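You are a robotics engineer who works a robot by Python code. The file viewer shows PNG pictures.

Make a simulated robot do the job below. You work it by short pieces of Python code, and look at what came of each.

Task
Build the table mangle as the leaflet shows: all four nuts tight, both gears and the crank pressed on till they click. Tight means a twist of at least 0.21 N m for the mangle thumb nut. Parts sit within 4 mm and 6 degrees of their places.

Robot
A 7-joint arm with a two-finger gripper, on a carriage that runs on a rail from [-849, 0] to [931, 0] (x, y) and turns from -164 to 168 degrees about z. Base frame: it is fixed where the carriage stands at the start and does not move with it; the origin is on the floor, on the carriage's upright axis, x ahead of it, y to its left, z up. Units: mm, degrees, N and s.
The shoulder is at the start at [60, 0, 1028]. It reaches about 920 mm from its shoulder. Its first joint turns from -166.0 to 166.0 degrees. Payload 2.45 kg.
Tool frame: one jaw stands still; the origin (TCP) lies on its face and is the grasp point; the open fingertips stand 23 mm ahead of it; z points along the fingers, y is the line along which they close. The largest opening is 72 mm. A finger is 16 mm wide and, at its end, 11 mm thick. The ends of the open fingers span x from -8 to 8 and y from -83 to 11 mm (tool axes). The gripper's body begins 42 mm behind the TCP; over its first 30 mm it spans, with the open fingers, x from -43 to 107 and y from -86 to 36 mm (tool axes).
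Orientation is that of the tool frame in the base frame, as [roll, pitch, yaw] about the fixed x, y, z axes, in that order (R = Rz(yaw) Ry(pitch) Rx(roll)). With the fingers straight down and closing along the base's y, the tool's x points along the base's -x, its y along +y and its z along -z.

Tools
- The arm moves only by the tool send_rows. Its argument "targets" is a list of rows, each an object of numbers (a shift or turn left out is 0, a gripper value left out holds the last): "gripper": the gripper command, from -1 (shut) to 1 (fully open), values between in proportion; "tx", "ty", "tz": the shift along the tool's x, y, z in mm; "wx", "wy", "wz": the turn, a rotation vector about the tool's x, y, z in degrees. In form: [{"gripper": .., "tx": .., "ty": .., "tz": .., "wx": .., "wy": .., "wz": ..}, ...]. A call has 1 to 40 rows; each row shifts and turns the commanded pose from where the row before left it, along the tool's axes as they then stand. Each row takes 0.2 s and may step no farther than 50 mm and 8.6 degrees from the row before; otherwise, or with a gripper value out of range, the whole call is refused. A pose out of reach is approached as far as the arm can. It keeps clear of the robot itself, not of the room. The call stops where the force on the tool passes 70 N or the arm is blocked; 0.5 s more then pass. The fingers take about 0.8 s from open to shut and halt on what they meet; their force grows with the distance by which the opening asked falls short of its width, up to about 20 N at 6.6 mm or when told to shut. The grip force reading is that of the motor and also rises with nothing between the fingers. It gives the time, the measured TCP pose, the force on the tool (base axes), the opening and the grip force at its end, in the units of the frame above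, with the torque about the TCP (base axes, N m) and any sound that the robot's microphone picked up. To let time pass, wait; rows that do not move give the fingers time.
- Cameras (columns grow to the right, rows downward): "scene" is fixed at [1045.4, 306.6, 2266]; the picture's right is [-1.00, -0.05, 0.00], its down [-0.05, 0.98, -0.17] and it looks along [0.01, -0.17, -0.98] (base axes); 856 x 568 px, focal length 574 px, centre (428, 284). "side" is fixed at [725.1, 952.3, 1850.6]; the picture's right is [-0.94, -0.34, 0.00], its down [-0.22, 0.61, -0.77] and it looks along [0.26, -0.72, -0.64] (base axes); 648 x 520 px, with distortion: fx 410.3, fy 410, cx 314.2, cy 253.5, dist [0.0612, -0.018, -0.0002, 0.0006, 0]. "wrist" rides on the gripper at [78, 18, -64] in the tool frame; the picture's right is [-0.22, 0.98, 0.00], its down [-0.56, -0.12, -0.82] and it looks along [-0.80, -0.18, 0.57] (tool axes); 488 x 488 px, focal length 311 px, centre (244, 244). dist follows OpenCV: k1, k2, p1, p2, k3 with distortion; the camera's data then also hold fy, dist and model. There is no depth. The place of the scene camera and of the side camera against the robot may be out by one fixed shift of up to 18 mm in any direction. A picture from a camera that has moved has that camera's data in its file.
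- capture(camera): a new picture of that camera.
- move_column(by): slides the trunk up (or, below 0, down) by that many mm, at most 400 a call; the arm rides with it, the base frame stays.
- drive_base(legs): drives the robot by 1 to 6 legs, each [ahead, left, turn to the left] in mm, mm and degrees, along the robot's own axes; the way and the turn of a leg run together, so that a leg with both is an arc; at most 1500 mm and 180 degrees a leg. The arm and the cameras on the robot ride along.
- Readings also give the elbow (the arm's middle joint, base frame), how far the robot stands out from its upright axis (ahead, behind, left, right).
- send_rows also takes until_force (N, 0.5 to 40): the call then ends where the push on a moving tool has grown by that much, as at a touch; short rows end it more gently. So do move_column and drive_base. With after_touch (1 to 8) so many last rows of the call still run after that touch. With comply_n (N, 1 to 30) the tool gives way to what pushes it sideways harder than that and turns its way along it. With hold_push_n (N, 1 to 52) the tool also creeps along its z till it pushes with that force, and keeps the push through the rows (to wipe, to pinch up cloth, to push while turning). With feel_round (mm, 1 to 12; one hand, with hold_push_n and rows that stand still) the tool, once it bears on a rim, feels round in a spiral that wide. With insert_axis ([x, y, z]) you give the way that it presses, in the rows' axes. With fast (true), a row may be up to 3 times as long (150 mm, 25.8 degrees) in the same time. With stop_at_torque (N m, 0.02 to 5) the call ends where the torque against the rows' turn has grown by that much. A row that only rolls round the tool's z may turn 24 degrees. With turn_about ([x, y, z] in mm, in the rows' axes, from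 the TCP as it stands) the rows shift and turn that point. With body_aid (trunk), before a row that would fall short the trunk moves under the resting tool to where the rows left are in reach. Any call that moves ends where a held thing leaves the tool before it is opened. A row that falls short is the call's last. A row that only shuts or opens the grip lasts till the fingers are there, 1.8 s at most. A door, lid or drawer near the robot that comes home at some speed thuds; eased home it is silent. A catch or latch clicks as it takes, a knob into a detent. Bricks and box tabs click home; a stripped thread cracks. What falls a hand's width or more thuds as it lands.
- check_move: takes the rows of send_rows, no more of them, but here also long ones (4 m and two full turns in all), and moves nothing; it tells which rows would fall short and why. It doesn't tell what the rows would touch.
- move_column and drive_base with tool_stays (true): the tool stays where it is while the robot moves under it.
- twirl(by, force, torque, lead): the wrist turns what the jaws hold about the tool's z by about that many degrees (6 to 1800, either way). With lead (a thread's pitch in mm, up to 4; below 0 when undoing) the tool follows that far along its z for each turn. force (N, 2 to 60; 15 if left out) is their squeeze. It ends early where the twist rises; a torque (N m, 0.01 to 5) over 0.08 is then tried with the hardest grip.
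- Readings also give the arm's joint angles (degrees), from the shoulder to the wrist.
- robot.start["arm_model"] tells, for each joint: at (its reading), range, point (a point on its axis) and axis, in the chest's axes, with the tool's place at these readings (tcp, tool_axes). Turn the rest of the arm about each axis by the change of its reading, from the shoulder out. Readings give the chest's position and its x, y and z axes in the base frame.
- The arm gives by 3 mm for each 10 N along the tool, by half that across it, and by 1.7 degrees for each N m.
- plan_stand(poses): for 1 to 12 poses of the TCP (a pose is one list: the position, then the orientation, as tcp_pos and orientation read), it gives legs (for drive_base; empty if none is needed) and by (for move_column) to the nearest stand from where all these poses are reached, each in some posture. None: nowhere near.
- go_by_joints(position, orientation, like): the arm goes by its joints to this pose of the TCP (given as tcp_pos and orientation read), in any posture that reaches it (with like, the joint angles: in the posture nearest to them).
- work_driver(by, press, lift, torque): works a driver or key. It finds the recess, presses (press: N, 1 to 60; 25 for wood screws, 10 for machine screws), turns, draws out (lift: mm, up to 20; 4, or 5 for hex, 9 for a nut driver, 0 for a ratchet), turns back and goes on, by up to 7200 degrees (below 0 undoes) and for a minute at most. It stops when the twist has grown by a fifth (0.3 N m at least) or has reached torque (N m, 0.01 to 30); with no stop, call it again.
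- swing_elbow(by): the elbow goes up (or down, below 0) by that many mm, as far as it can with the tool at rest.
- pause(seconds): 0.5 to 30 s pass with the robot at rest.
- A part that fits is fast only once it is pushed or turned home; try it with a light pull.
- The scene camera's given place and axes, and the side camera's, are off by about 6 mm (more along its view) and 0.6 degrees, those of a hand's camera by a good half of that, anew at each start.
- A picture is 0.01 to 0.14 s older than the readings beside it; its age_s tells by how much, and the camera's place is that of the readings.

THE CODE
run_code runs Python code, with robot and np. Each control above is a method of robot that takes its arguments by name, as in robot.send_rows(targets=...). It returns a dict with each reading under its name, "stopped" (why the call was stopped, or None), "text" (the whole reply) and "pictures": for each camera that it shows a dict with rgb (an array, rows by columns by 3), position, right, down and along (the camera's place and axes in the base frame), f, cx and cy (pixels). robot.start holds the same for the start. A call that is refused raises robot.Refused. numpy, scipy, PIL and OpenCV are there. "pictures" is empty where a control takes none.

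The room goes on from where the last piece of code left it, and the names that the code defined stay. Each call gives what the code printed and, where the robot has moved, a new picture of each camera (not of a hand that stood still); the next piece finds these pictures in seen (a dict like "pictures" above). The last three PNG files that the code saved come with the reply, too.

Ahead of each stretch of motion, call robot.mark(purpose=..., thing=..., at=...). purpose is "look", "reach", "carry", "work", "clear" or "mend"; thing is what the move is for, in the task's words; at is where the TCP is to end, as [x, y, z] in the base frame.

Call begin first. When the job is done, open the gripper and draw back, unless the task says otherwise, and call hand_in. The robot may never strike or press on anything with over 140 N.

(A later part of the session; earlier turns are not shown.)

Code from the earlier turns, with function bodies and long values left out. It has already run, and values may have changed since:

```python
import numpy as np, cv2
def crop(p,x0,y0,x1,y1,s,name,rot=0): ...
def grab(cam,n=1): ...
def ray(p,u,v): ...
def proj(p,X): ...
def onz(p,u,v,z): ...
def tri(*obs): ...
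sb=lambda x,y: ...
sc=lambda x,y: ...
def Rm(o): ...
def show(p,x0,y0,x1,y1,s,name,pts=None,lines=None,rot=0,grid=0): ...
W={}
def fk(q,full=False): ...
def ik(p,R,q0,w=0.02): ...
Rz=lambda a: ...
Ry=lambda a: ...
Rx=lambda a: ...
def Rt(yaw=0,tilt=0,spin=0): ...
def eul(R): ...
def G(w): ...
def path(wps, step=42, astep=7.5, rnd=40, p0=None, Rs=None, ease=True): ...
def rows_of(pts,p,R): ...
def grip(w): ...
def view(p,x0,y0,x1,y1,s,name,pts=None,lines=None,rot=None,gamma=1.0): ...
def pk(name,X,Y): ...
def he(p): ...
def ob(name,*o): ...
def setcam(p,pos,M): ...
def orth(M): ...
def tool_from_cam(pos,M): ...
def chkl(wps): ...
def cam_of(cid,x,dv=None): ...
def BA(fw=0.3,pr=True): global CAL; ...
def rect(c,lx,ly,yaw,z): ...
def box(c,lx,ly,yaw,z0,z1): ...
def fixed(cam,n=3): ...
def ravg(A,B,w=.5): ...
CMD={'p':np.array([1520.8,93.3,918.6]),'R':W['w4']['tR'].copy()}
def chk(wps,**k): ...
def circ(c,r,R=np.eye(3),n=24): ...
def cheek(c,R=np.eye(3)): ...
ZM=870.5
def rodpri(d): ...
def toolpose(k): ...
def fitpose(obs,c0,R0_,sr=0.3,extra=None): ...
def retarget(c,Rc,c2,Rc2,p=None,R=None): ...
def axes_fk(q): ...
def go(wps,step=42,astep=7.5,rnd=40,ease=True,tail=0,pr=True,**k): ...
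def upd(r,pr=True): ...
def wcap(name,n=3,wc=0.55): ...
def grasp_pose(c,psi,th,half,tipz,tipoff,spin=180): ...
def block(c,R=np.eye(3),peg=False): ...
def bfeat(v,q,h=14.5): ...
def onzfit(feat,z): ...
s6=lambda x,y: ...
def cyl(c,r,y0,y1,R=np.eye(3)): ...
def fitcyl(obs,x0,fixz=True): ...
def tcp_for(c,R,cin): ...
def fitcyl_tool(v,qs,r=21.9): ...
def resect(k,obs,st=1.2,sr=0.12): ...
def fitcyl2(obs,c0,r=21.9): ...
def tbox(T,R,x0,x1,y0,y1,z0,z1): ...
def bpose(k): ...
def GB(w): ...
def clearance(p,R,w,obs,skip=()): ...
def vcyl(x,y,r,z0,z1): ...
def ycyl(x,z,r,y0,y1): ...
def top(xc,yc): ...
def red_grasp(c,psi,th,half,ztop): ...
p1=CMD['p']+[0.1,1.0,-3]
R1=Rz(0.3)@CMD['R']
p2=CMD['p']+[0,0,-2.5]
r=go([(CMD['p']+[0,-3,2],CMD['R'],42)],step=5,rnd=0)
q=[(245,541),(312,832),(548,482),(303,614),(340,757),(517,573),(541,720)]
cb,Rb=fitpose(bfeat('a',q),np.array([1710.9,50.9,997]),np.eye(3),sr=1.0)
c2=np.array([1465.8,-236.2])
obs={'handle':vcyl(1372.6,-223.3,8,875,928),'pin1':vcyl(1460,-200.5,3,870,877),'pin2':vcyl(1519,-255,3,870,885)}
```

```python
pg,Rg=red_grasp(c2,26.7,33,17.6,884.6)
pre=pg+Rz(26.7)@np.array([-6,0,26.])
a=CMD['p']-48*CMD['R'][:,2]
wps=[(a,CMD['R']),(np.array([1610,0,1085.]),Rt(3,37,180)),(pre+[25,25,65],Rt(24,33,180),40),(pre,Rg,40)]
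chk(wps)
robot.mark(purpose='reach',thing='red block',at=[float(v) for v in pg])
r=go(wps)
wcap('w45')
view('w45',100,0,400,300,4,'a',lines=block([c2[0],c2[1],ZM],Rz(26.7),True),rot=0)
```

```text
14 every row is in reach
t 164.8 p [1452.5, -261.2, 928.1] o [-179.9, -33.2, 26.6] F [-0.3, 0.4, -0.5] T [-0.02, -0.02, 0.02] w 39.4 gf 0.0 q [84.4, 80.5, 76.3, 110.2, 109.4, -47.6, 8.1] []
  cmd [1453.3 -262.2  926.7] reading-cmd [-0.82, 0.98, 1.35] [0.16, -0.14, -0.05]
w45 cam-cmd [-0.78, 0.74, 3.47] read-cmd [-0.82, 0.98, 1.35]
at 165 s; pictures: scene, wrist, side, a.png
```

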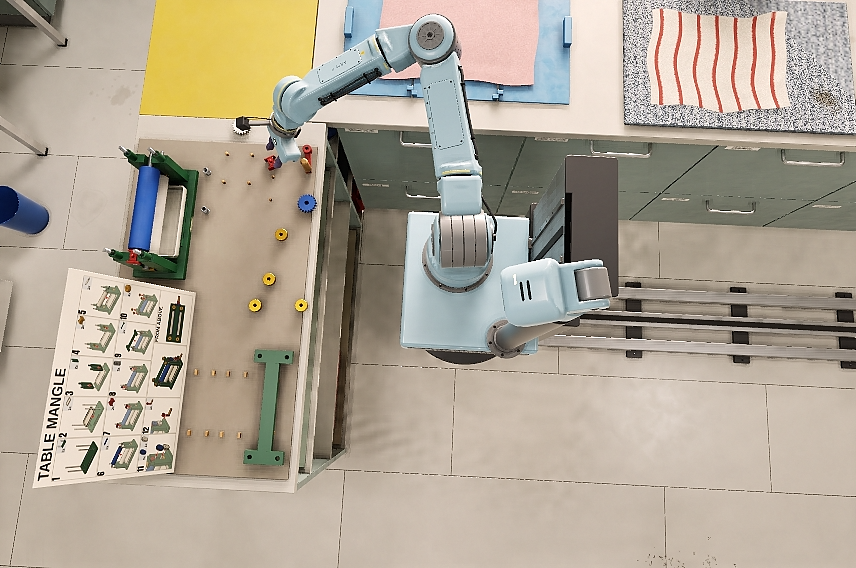

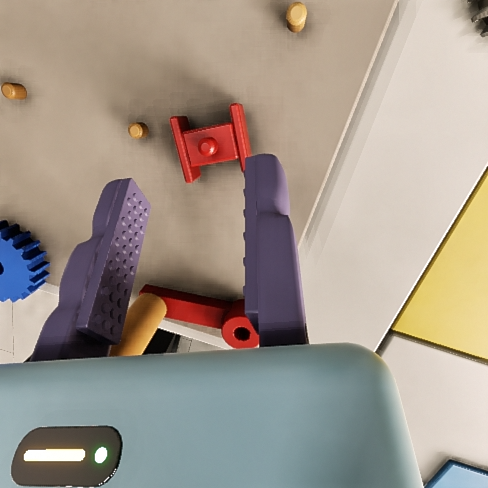

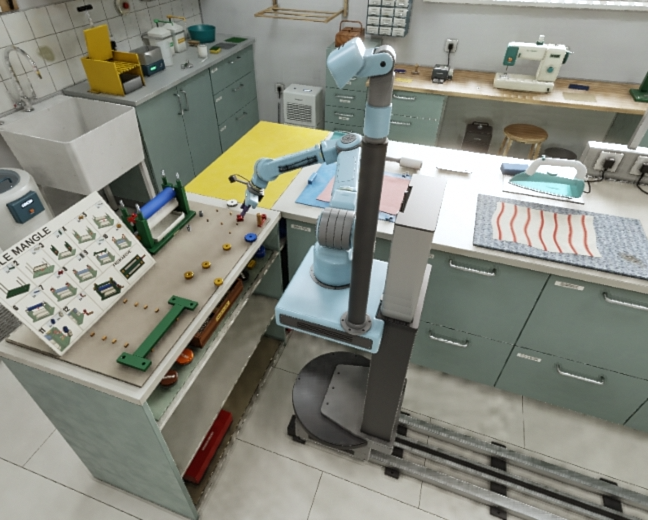

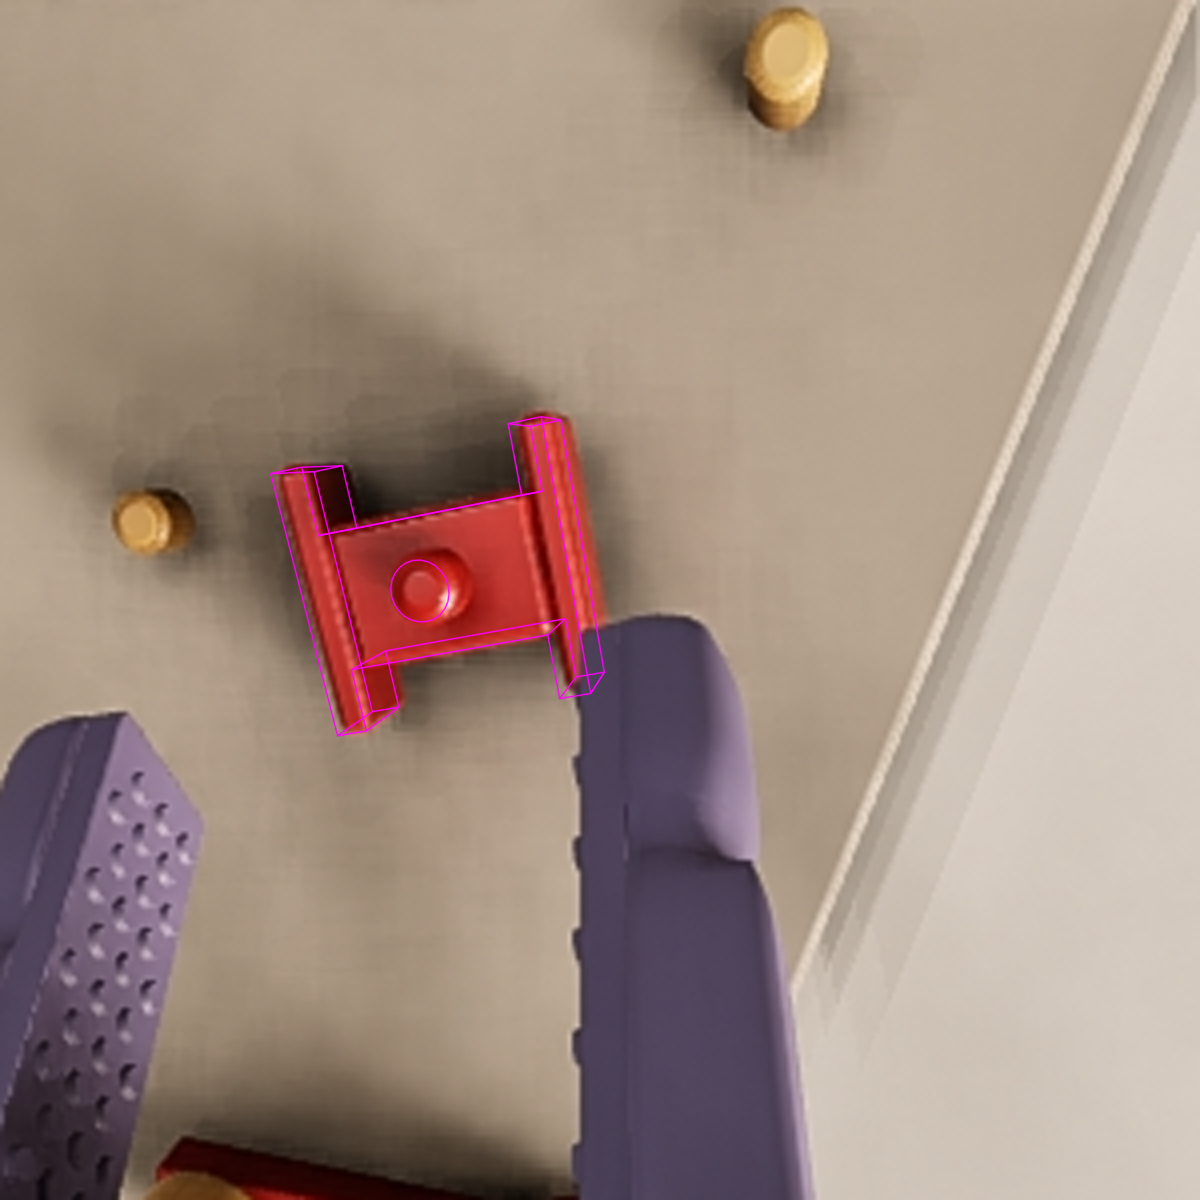

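```python
c2n=c2+Rz(26.7)[:2,:2]@[0.2,-0.7]
pg,Rg=red_grasp(c2n,26.7,33,17.4,884.6)
r=go([(pg,Rg)],step=14,until_force=4); print(r['stopped'])
if not r['stopped']:
    r=go([(pg-2.2*Rg[:,1],Rg)],ease=False)
    grip(0)
wcap('w46')
view('w46',100,0,400,300,4,'a',lines=block([c2n[0],c2n[1],ZM],Rz(26.7),True),rot=0)
```

```text
t 166.4 p [1457.8, -258.7, 903.2] o [-179.8, -33.2, 26.5] F [-0.5, -0.1, -0.1] T [-0.01, 0.02, 0.03] w 39.4 gf 0.0 q [83.2, 83.1, 74.4, 109.3, 105.5, -46.4, 9.0] []
  cmd [1459.1 -259.8  900.7] reading-cmd [-1.29, 1.14, 2.45] [0.24, -0.1, -0.09]
None
t 167.0 p [1457.0, -257.6, 900.8] o [-179.9, -33.2, 26.5] F [0.2, -0.1, -0.5] T [0.02, 0.0, 0.02] w 39.4 gf 0.1 q [83.2, 83.2, 74.4, 109.6, 105.0, -46.4, 9.6] []
  cmd [1458.1 -257.9  900.7] reading-cmd [-1.1, 0.27, 0.05] [0.16, -0.14, -0.15]
t 167.8 p [1457.1, -257.7, 900.6] o [-179.9, -33.2, 26.5] F [0.3, 0.7, -0.6] T [-0.01, -0.01, 0.0] w 28.4 gf 19.7 q [83.2, 83.2, 74.4, 109.6, 105.0, -46.4, 9.6] ['mean force: [-0.06, -0.21, 0.15]']
w46 cam-cmd [-1.96, 1.64, 1.5] read-cmd [-1.0, 0.17, -0.15]
at 168 s; pictures: scene, wrist, side, a.png
```

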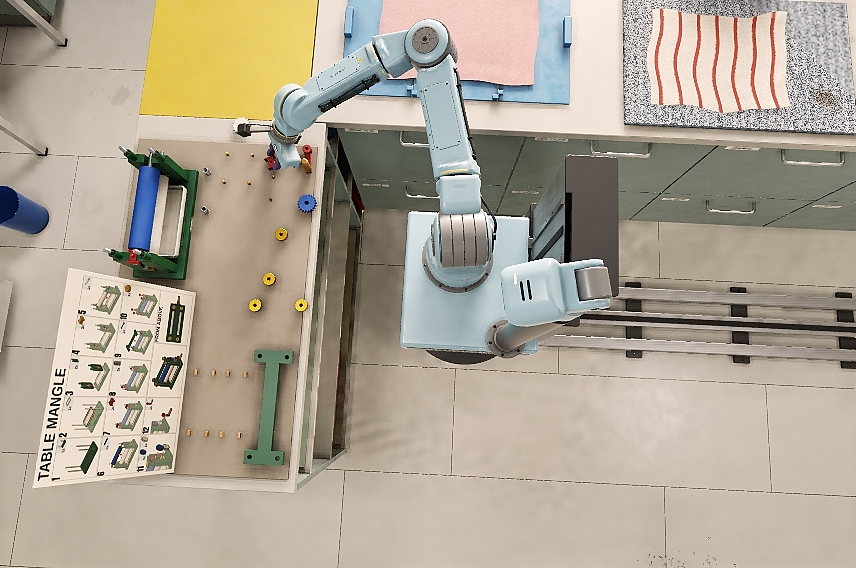

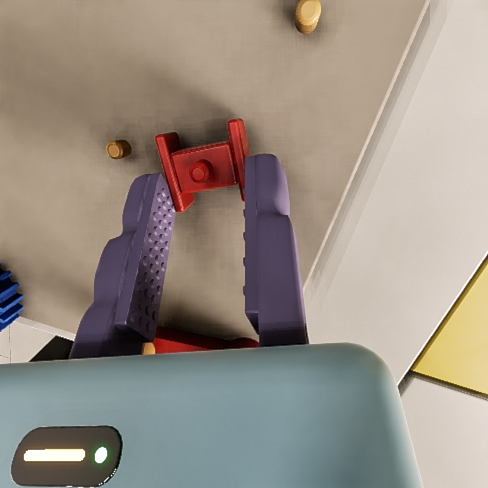

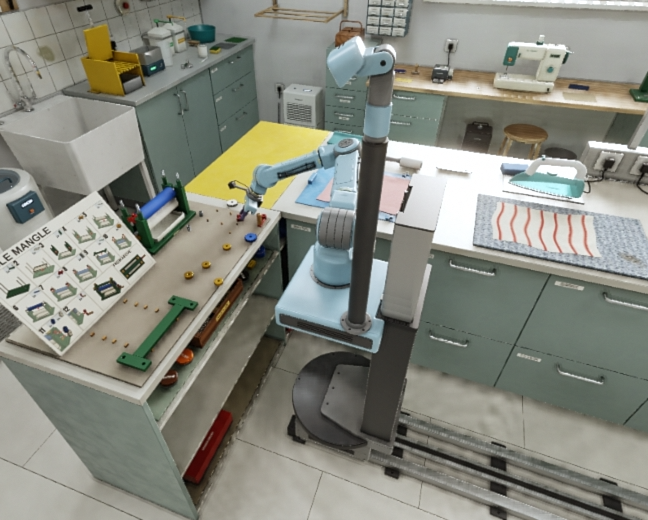

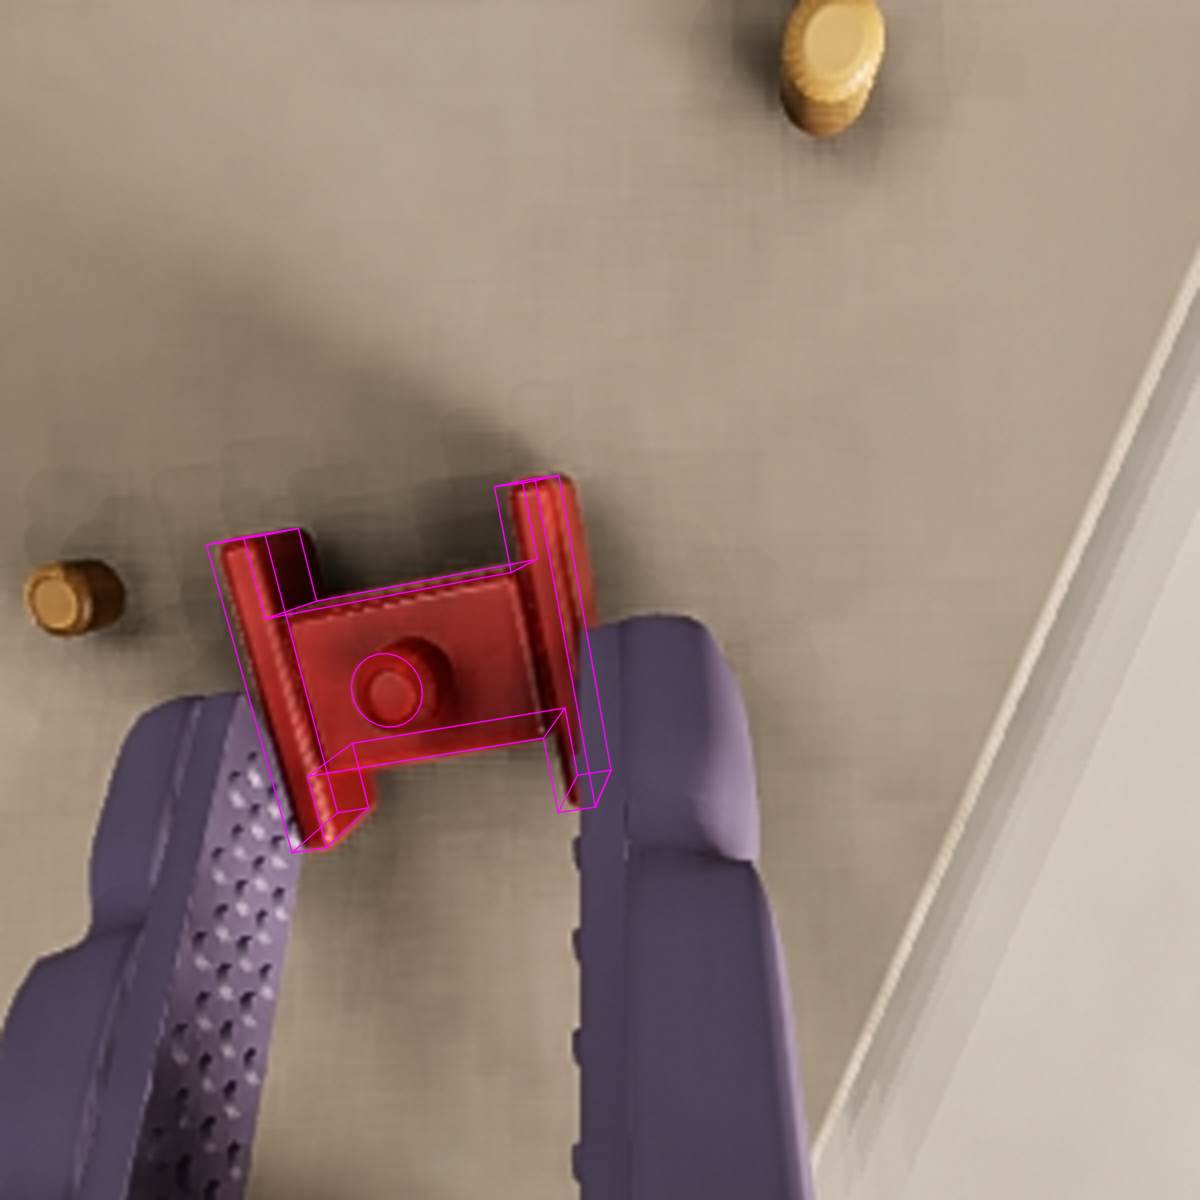

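```python
q=[(221,544),(301,853),(547,480),(291,622),(329,773),(517,580),(541,733)]
cb,Rb=fitpose(bfeat('a',q),np.array([c2n[0],c2n[1],ZM]),Rz(26.7),sr=0.3); print(np.round(cb,1),np.round(eul(Rb),1))
p=W['w46']; cin=p['tR'].T@(cb-p['tp']); print(cin)
RP=Rt(0.1,33,180)
pP=tcp_for([1711.5,-180.3,1015.5],RP,cin); print(pP)
wps=[(CMD['p']+[4,2,50],CMD['R']),(np.array([1630,-205,1112.]),Rt(5,33,180)),(pP+[0,0,70],RP),(pP,RP)]
chk(wps,rnd=25)
for pp,RR,_ in path(wps,p0=CMD['p'],Rs=CMD['R'],rnd=25,step=20)[0][-14:]:
    print(np.round(pp),np.round(pp+RR@cin),clearance(pp,RR,28.3,{k:v for k,v in top(1711.2,-180.3).items() if k=='rodn'}))
```

```text
res px [0.0, 1.1, 0.6, -1.2, -0.3, 0.7, -2.3, -0.7, -1.7, 0.0, 0.4, -1.3, 2.2, 0.7]
[1466.3 -237.4  868.6] [ 0.   0.1 26.7]
[ -3.6 -14.   36.4]
[1694.7 -194.3 1048. ]
13 every row is in reach
[1566. -224. 1051.] [1579. -207. 1018.] {'rodn': ('mov', 97.4)}
[1580. -220. 1064.] [1593. -203. 1031.] {'rodn': ('mov', 82.9)}
[1593. -216. 1076.] [1607. -200. 1044.] {'rodn': ('mov', 68.4)}
[1606. -212. 1089.] [1621. -196. 1057.] {'rodn': ('mov', 54.2)}
[1620. -208. 1101.] [1635. -193. 1069.] {'rodn': ('mov', 43.0)}
[1635. -205. 1110.] [1651. -189. 1077.] {'rodn': ('mov', 34.8)}
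[1652. -201. 1114.] [1668. -186. 1082.] {'rodn': ('mov', 28.6)}
[1671. -198. 1116.] [1687. -184. 1083.] {'rodn': ('mov', 23.7)}
[1686. -196. 1113.] [1702. -182. 1081.] {'rodn': ('mov', 24.3)}
[1693. -195. 1103.] [1710. -181. 1071.] {'rodn': ('mov', 22.8)}
[1695. -194. 1086.] [1712. -180. 1053.] {'rodn': ('fix', 16.0)}
[1695. -194. 1067.] [1712. -180. 1034.] {'rodn': ('fix', 10.6)}
[1695. -194. 1054.] [1712. -180. 1021.] {'rodn': ('fix', 10.0)}
[1695. -194. 1048.] [1712. -180. 1016.] {'rodn': ('fix', 10.0)}
at 168 s; pictures: scene, wrist, side
```

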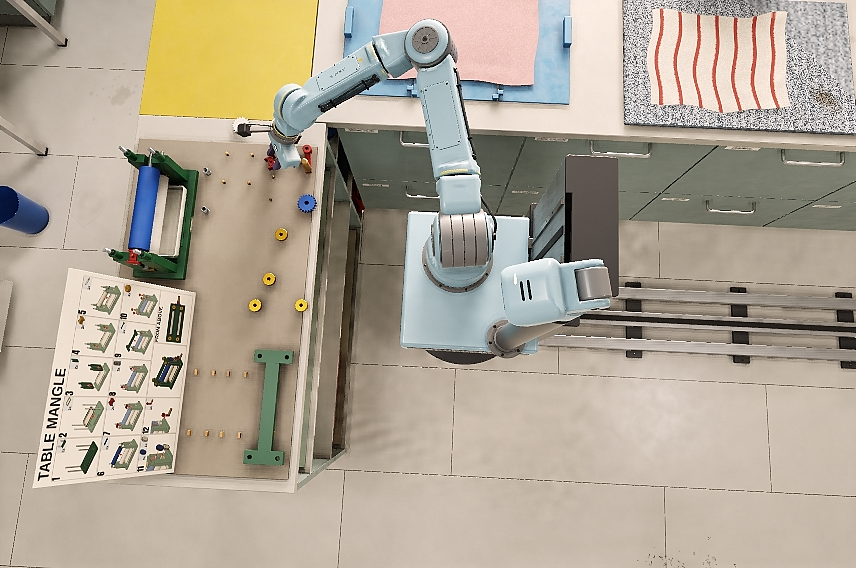

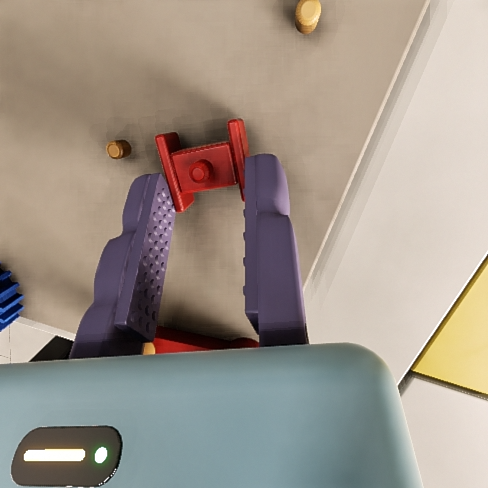

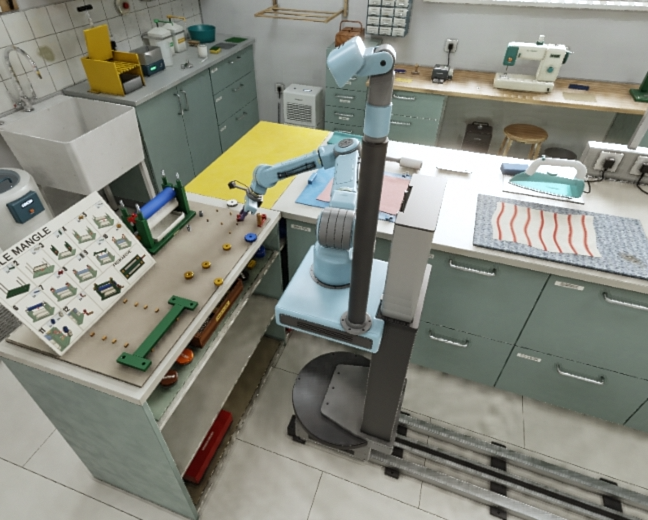

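```python
wps=[(CMD['p']+[4,2,50],CMD['R']),(np.array([1628,-205,1118.]),Rt(5,33,180)),(pP+[0,0,73],RP),(pP,RP)]
robot.mark(purpose='carry',thing='red block',at=[float(v) for v in pP+[0,0,-13]])
r=go(wps,rnd=25)
wcap('w47')
view('w47',100,0,400,300,4,'a',lines=block(W['w47']['tp']+W['w47']['tR']@cin,np.eye(3),True)+cheek([1711.5,-180.3,886.5]),rot=0)
```

```text
t 170.9 p [1693.7, -193.5, 1048.8] o [-179.9, -33.0, 0.1] F [-0.3, 0.3, 0.2] T [0.01, 0.02, 0.01] w 28.4 gf 20.2 q [46.4, 68.6, 69.3, 70.1, 120.5, -55.9, 36.9] []
  cmd [1694.7 -194.3 1048. ] reading-cmd [-1.02, 0.79, 0.83] [0.08, 0.0, 0.05]
w47 cam-cmd [-0.47, 0.83, 1.96] read-cmd [-1.02, 0.79, 0.83]
at 171 s; pictures: scene, wrist, side, a.png
```

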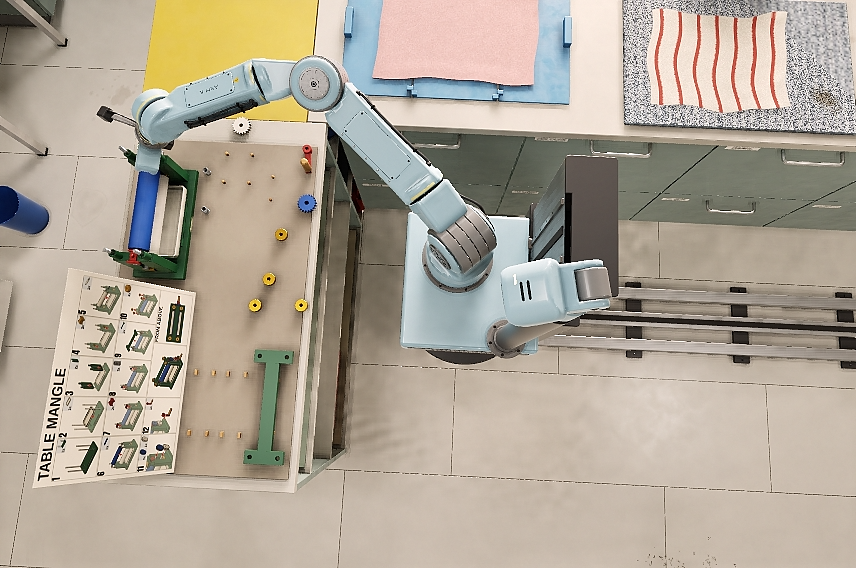

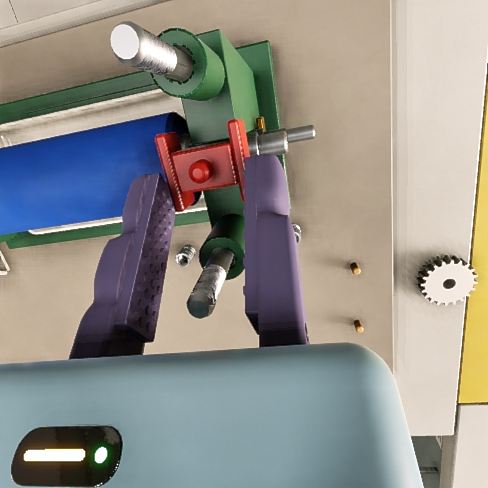

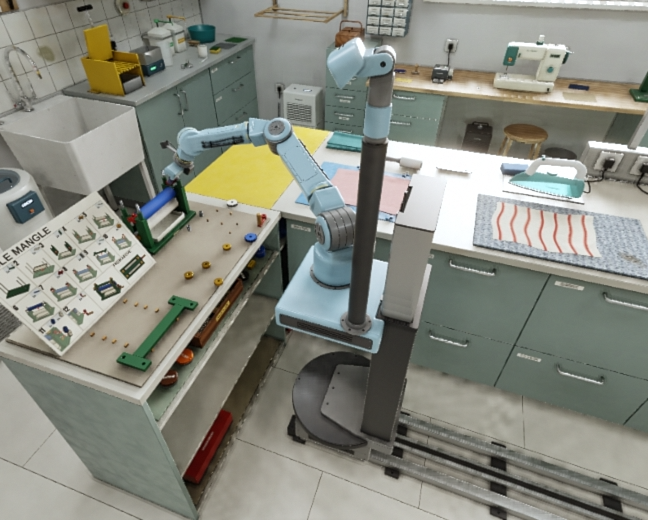

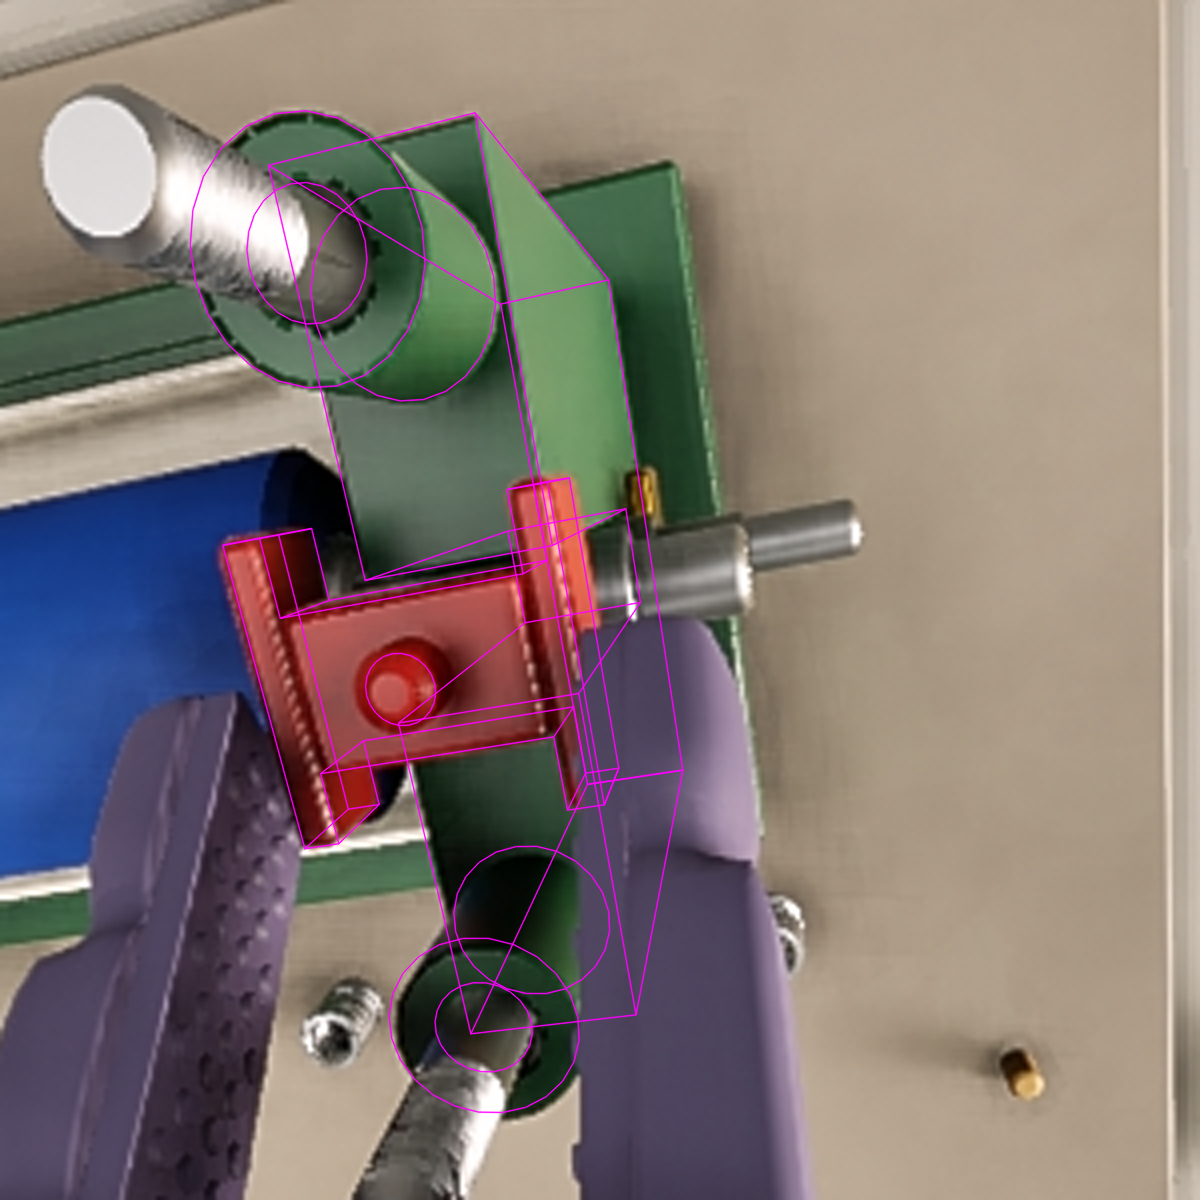

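```python
p1=CMD['p']+[0,-0.5,-3]; R1=CMD['R']
p2=p1+[0,0,-10.8]
r=go([(p1,R1),(p2,R1)],step=4,rnd=0,until_force=2.5)
print(r['stopped'])
wcap('w48')
view('w48',100,0,400,300,4,'a',lines=block(W['w48']['tp']+W['w48']['tR']@cin,np.eye(3),True)+cheek([1711.2,-180.5,886.5]),rot=0)
```

```text
t 172.5 p [1693.2, -193.4, 1035.1] o [-179.9, -33.0, 0.1] F [-0.5, -1.0, 0.7] T [0.03, -0.02, 0.0] w 28.4 gf 20.1 q [46.4, 69.4, 68.4, 70.6, 119.1, -54.4, 37.3] []
  cmd [1694.7 -194.8 1034.2] reading-cmd [-1.52, 1.39, 0.93] [0.08, 0.0, 0.05]
None
w48 cam-cmd [-0.35, 1.05, 1.44] read-cmd [-1.52, 1.39, 0.93]
at 173 s; pictures: scene, wrist, side, a.png
```

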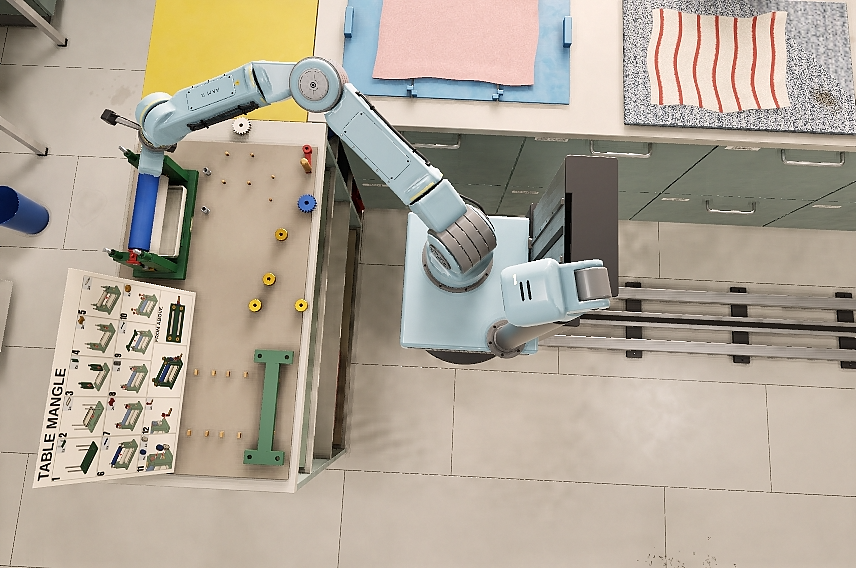

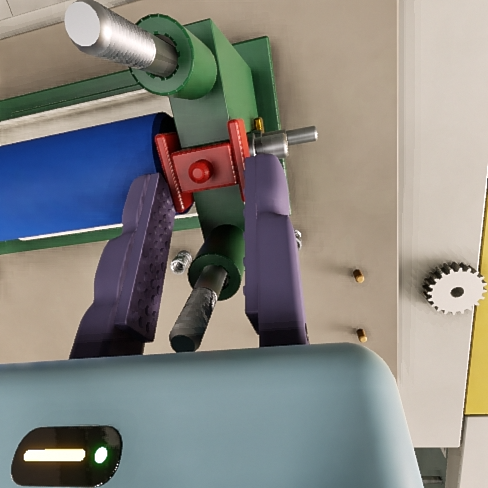

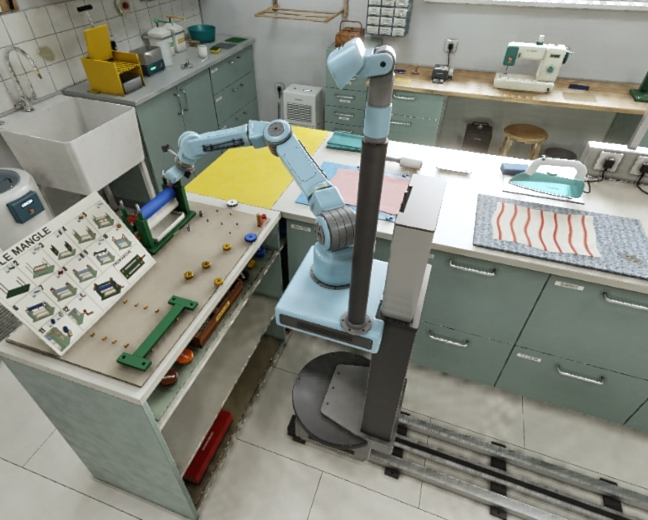

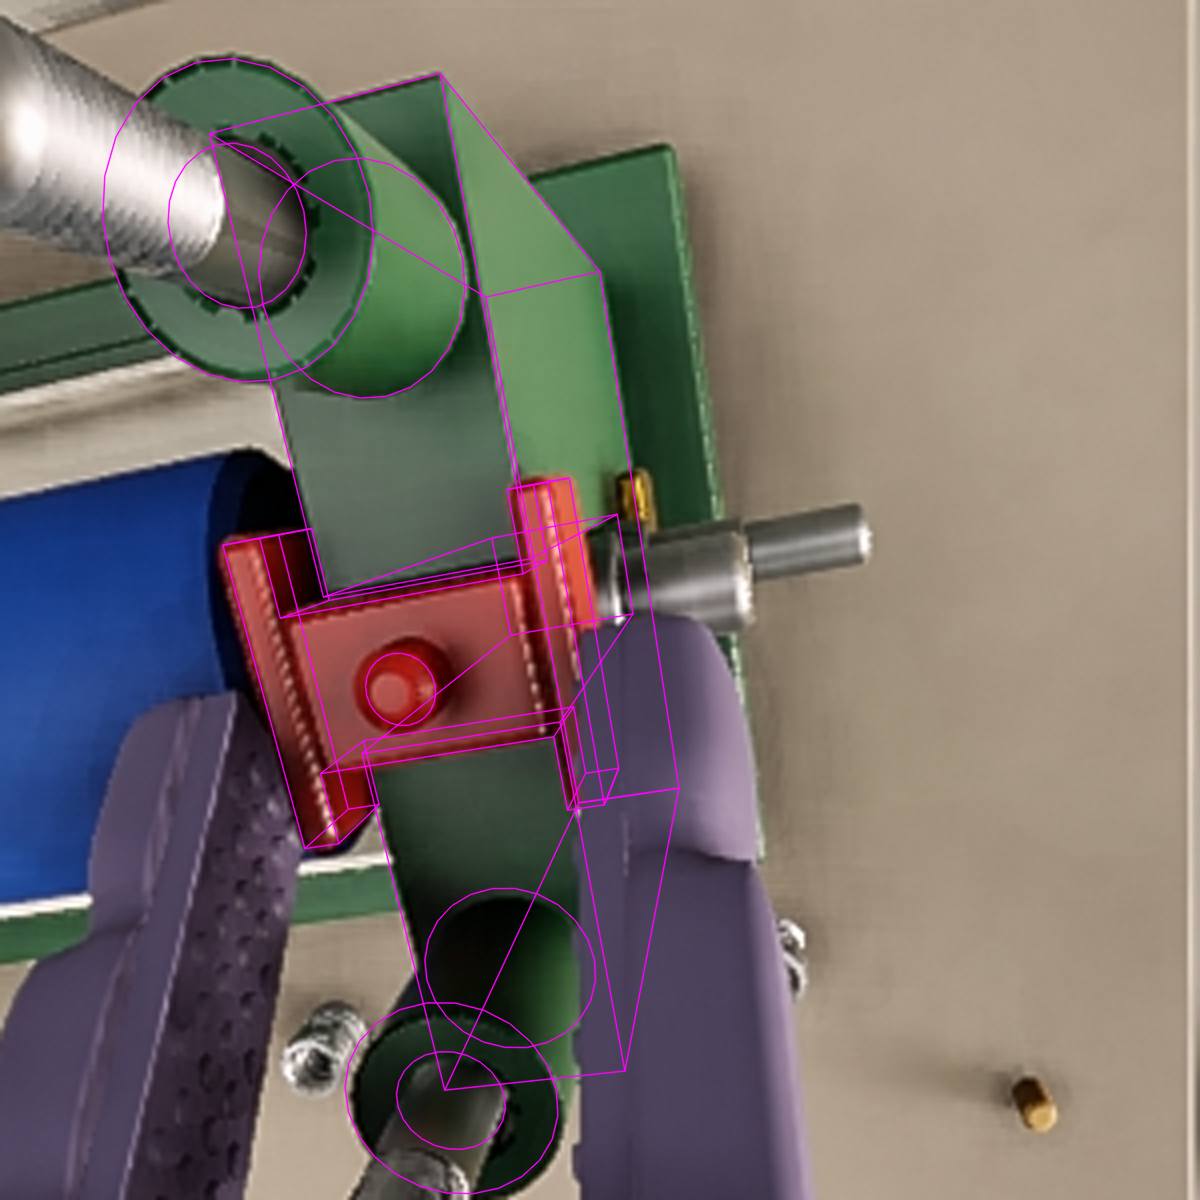

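```python
robot.mark(purpose='clear',thing='red block',at=[1640.,-200.,1050.])
grip(38)
r=go([(CMD['p']+[0,-3,2],CMD['R'],40)],step=5,rnd=0)
wcap('w49')
view('w49',100,0,400,300,4,'a',lines=block([1711.2,-180.4,994.4],np.eye(3),True),rot=0)
s2=np.array([1625.7,-202.5])
pg,Rg=grasp_pose(s2,0,30,9.5,884,7); pre=pg+[-3,0,24]
wps=[(np.array([1635,-202,1052.]),Rt(0,32,180)),(pre+[-4,0,60],Rg,22),(pre,Rg,22)]
obs=dict(top(1711.2,-180.3)); obs['cheek']=np.array([[x,y,z] for x in (1666.5,1680,1695) for y in (-190.3,-180,-170.3) for z in np.arange(887,1008,4)])
obs['shaft']=np.array([[1705,y,z] for y in np.arange(-228,-190,2) for z in (946,990)])
obs['roller']=np.array([[1711+22*np.cos(a),y,z+22*np.sin(a)] for y in np.arange(-162,33,6) for z in (946,990) for a in np.linspace(1.5,4.7,14)])
for pp,RR,w in path(wps+[(pg,Rg,22)],p0=CMD['p'],Rs=CMD['R'],rnd=25,step=20)[0]:
    c=clearance(pp,RR,w or 40,obs); k=min(c,key=lambda k:c[k][1]); print(np.round(pp),k,c[k])
chk(wps,rnd=25)
```

```text
t 173.1 p [1693.2, -193.5, 1035.2] o [-179.9, -33.0, 0.1] F [-0.5, 0.8, -0.6] T [-0.02, 0.0, -0.03] w 37.4 gf 0.0 q [46.4, 69.4, 68.4, 70.6, 119.2, -54.4, 37.2] ['mean force: [-0.15, -0.37, -0.18]']
t 174.1 p [1694.9, -197.4, 1036.5] o [-179.8, -33.0, 0.1] F [-0.6, 0.5, 0.5] T [0.01, 0.0, -0.03] w 39.7 gf 0.0 q [46.6, 69.4, 68.7, 70.1, 119.8, -54.8, 36.5] []
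  cmd [1694.7 -197.8 1036.2] reading-cmd [0.18, 0.39, 0.33] [0.17, 0.0, 0.11]
w49 cam-cmd [-0.4, -0.01, 2.48] read-cmd [0.18, 0.39, 0.33]
[1686. -198. 1039.] postn ('fix', 9.1)
[1668. -200. 1043.] postn ('fix', 10.4)
[1650. -201. 1047.] postn ('mov', 12.7)
[1637. -203. 1043.] postn ('mov', 14.2)
[1628. -205. 1031.] cheek ('mov', 21.2)
[1623. -208. 1014.] cheek ('mov', 25.3)
[1618. -210.  996.] cheek ('mov', 30.1)
[1616. -212.  978.] rodn ('cam', 28.5)
[1616. -212.  960.] postn ('cam', 27.5)
[1617. -212.  941.] postn ('cam', 23.7)
[1619. -212.  922.] cheek ('cam', 22.7)
[1621. -212.  909.] cheek ('cam', 22.7)
[1621. -212.  904.] shaft ('cam', 19.4)
7 every row is in reach
at 174 s; pictures: scene, wrist, side, a.png
```

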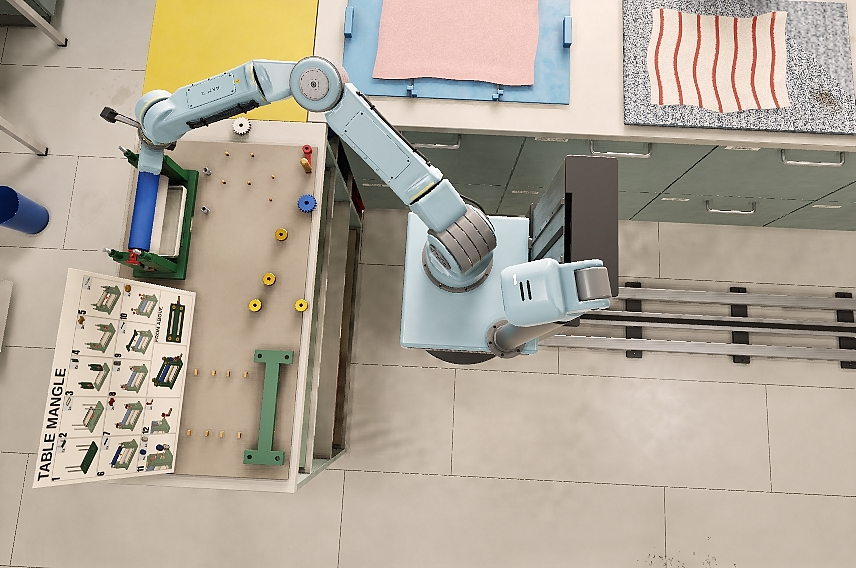

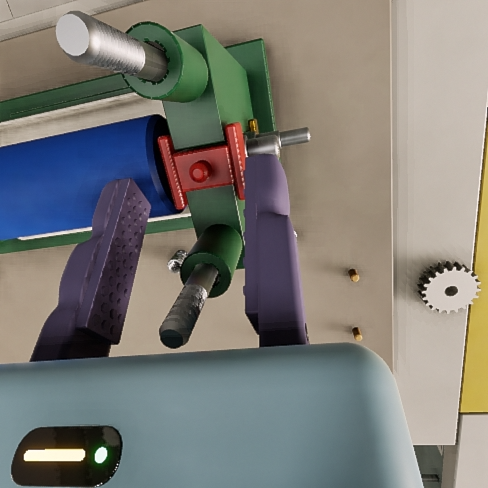

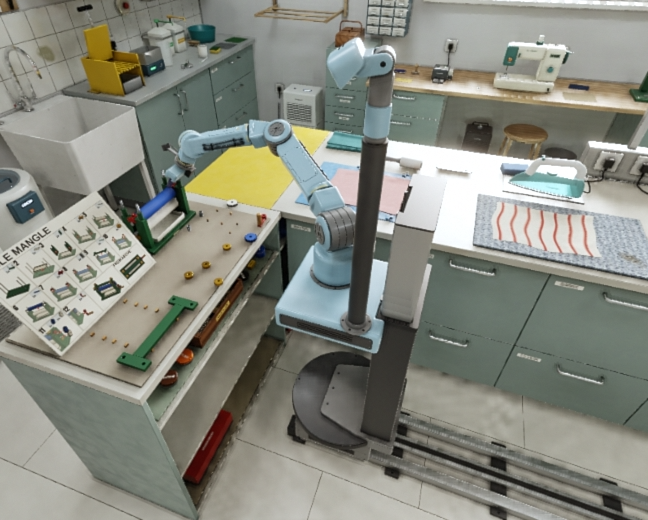

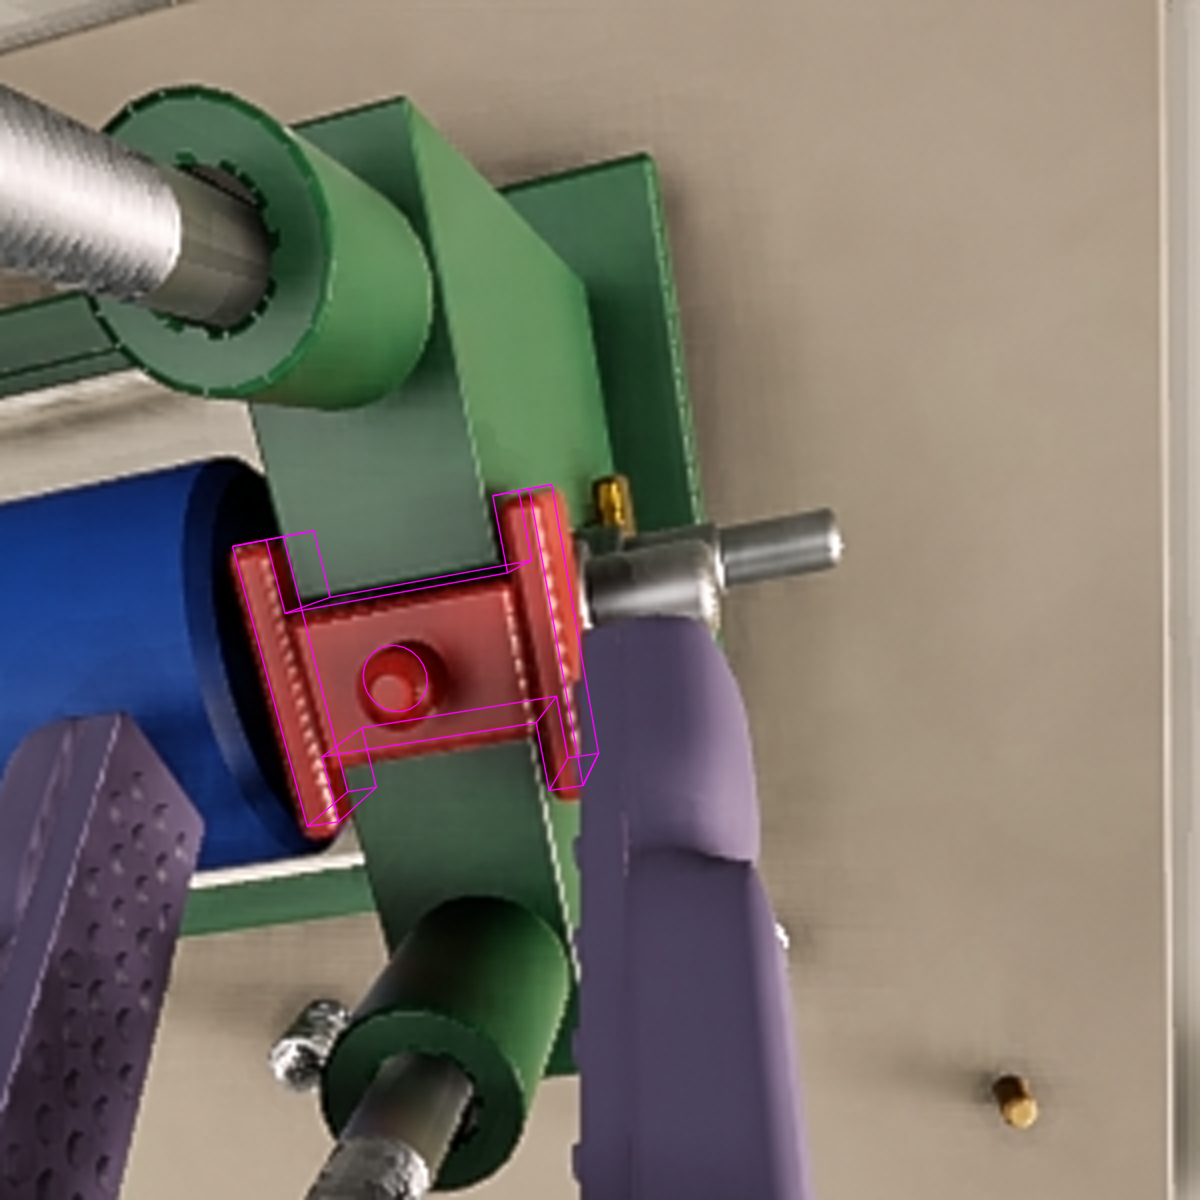

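```python
robot.mark(purpose='reach',thing='spring',at=[float(v) for v in pg])
wps=[(np.array([1635,-202,1052.]),Rt(0,32,180),40),(pre+[-4,0,60],Rg,22),(pre,Rg,22)]
r=go(wps,rnd=25)
wcap('w50')
view('w50',120,60,340,280,5,'a',lines=[circ((s2[0],s2[1],ZM),6),circ((s2[0],s2[1],892),6)],rot=0)
```

```text
t 176.0 p [1617.2, -211.3, 928.2] o [-180.0, -30.1, -0.2] F [0.0, 0.7, -0.4] T [-0.03, 0.03, 0.02] w 21.6 gf 0.1 q [54.6, 71.7, 61.4, 88.8, 102.7, -43.2, 48.6] []
  cmd [1618.2 -212.   927.9] reading-cmd [-1.0, 0.7, 0.28] [-0.0, -0.1, -0.2]
w50 cam-cmd [-0.62, 1.02, 1.09] read-cmd [-1.0, 0.7, 0.28]
at 176 s; pictures: scene, wrist, side, a.png
```

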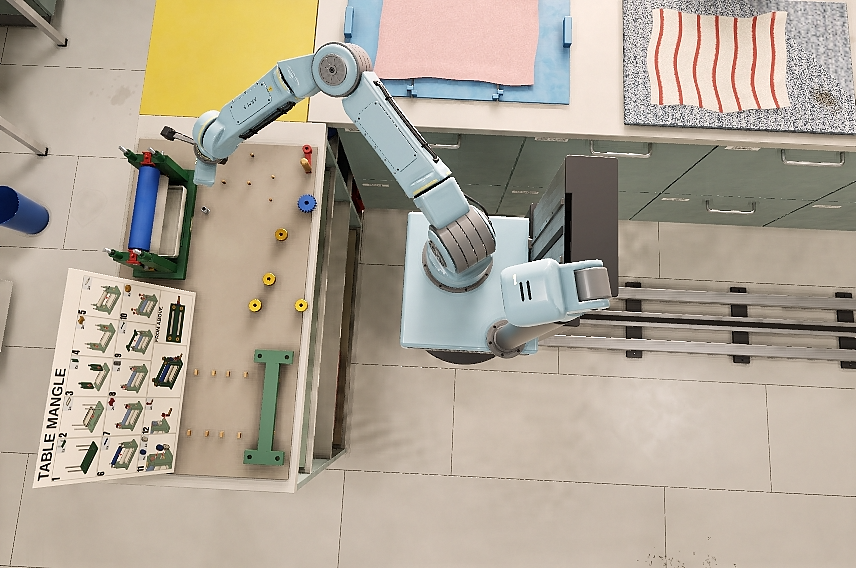

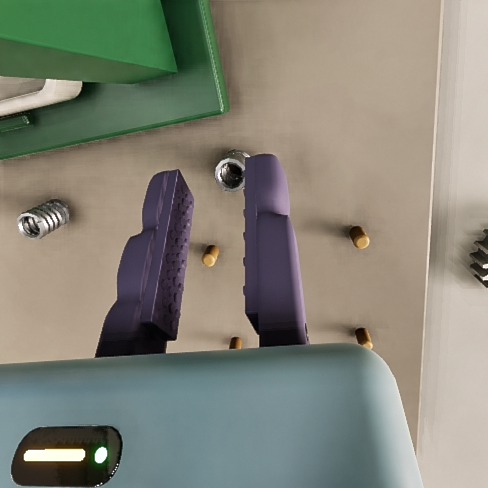

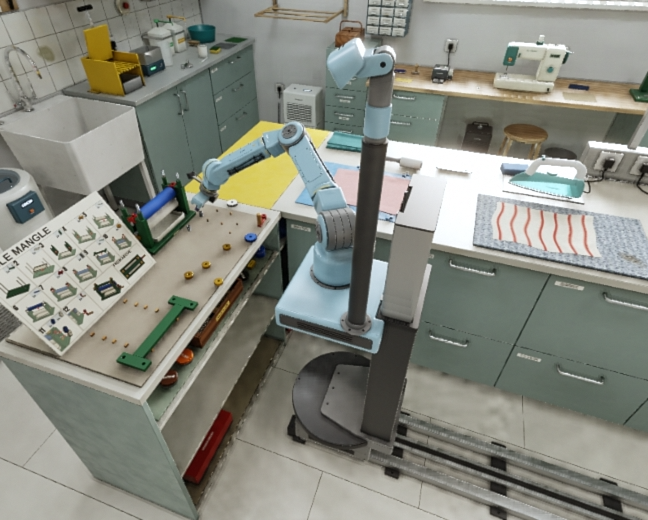

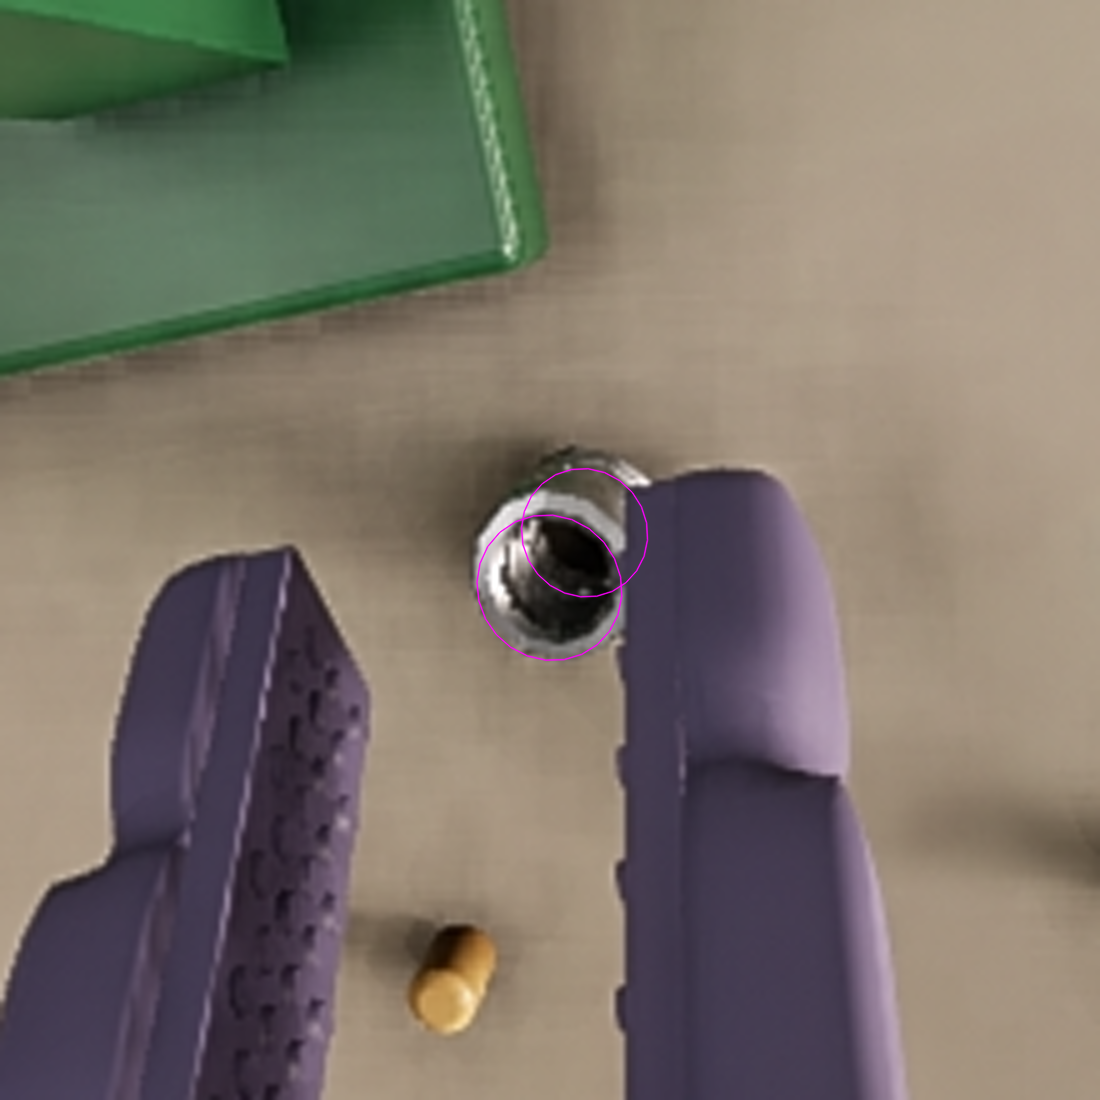

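```python
s2=onz(*pk('a',556,577),892)[:2]; print(s2)
s1=np.array([1618.0,-101.8])
view('w50',0,170,100,270,10,'b',lines=[circ((s1[0],s1[1],ZM),7),circ((s1[0],s1[1],892),7)],rot=0)
view('w50',190,130,290,230,10,'c',lines=[circ((s2[0],s2[1],ZM),7),circ((s2[0],s2[1],892),7)],rot=0)
```

```text
[1626.6 -203.3]
at 176 s; pictures: b.png, c.png
```

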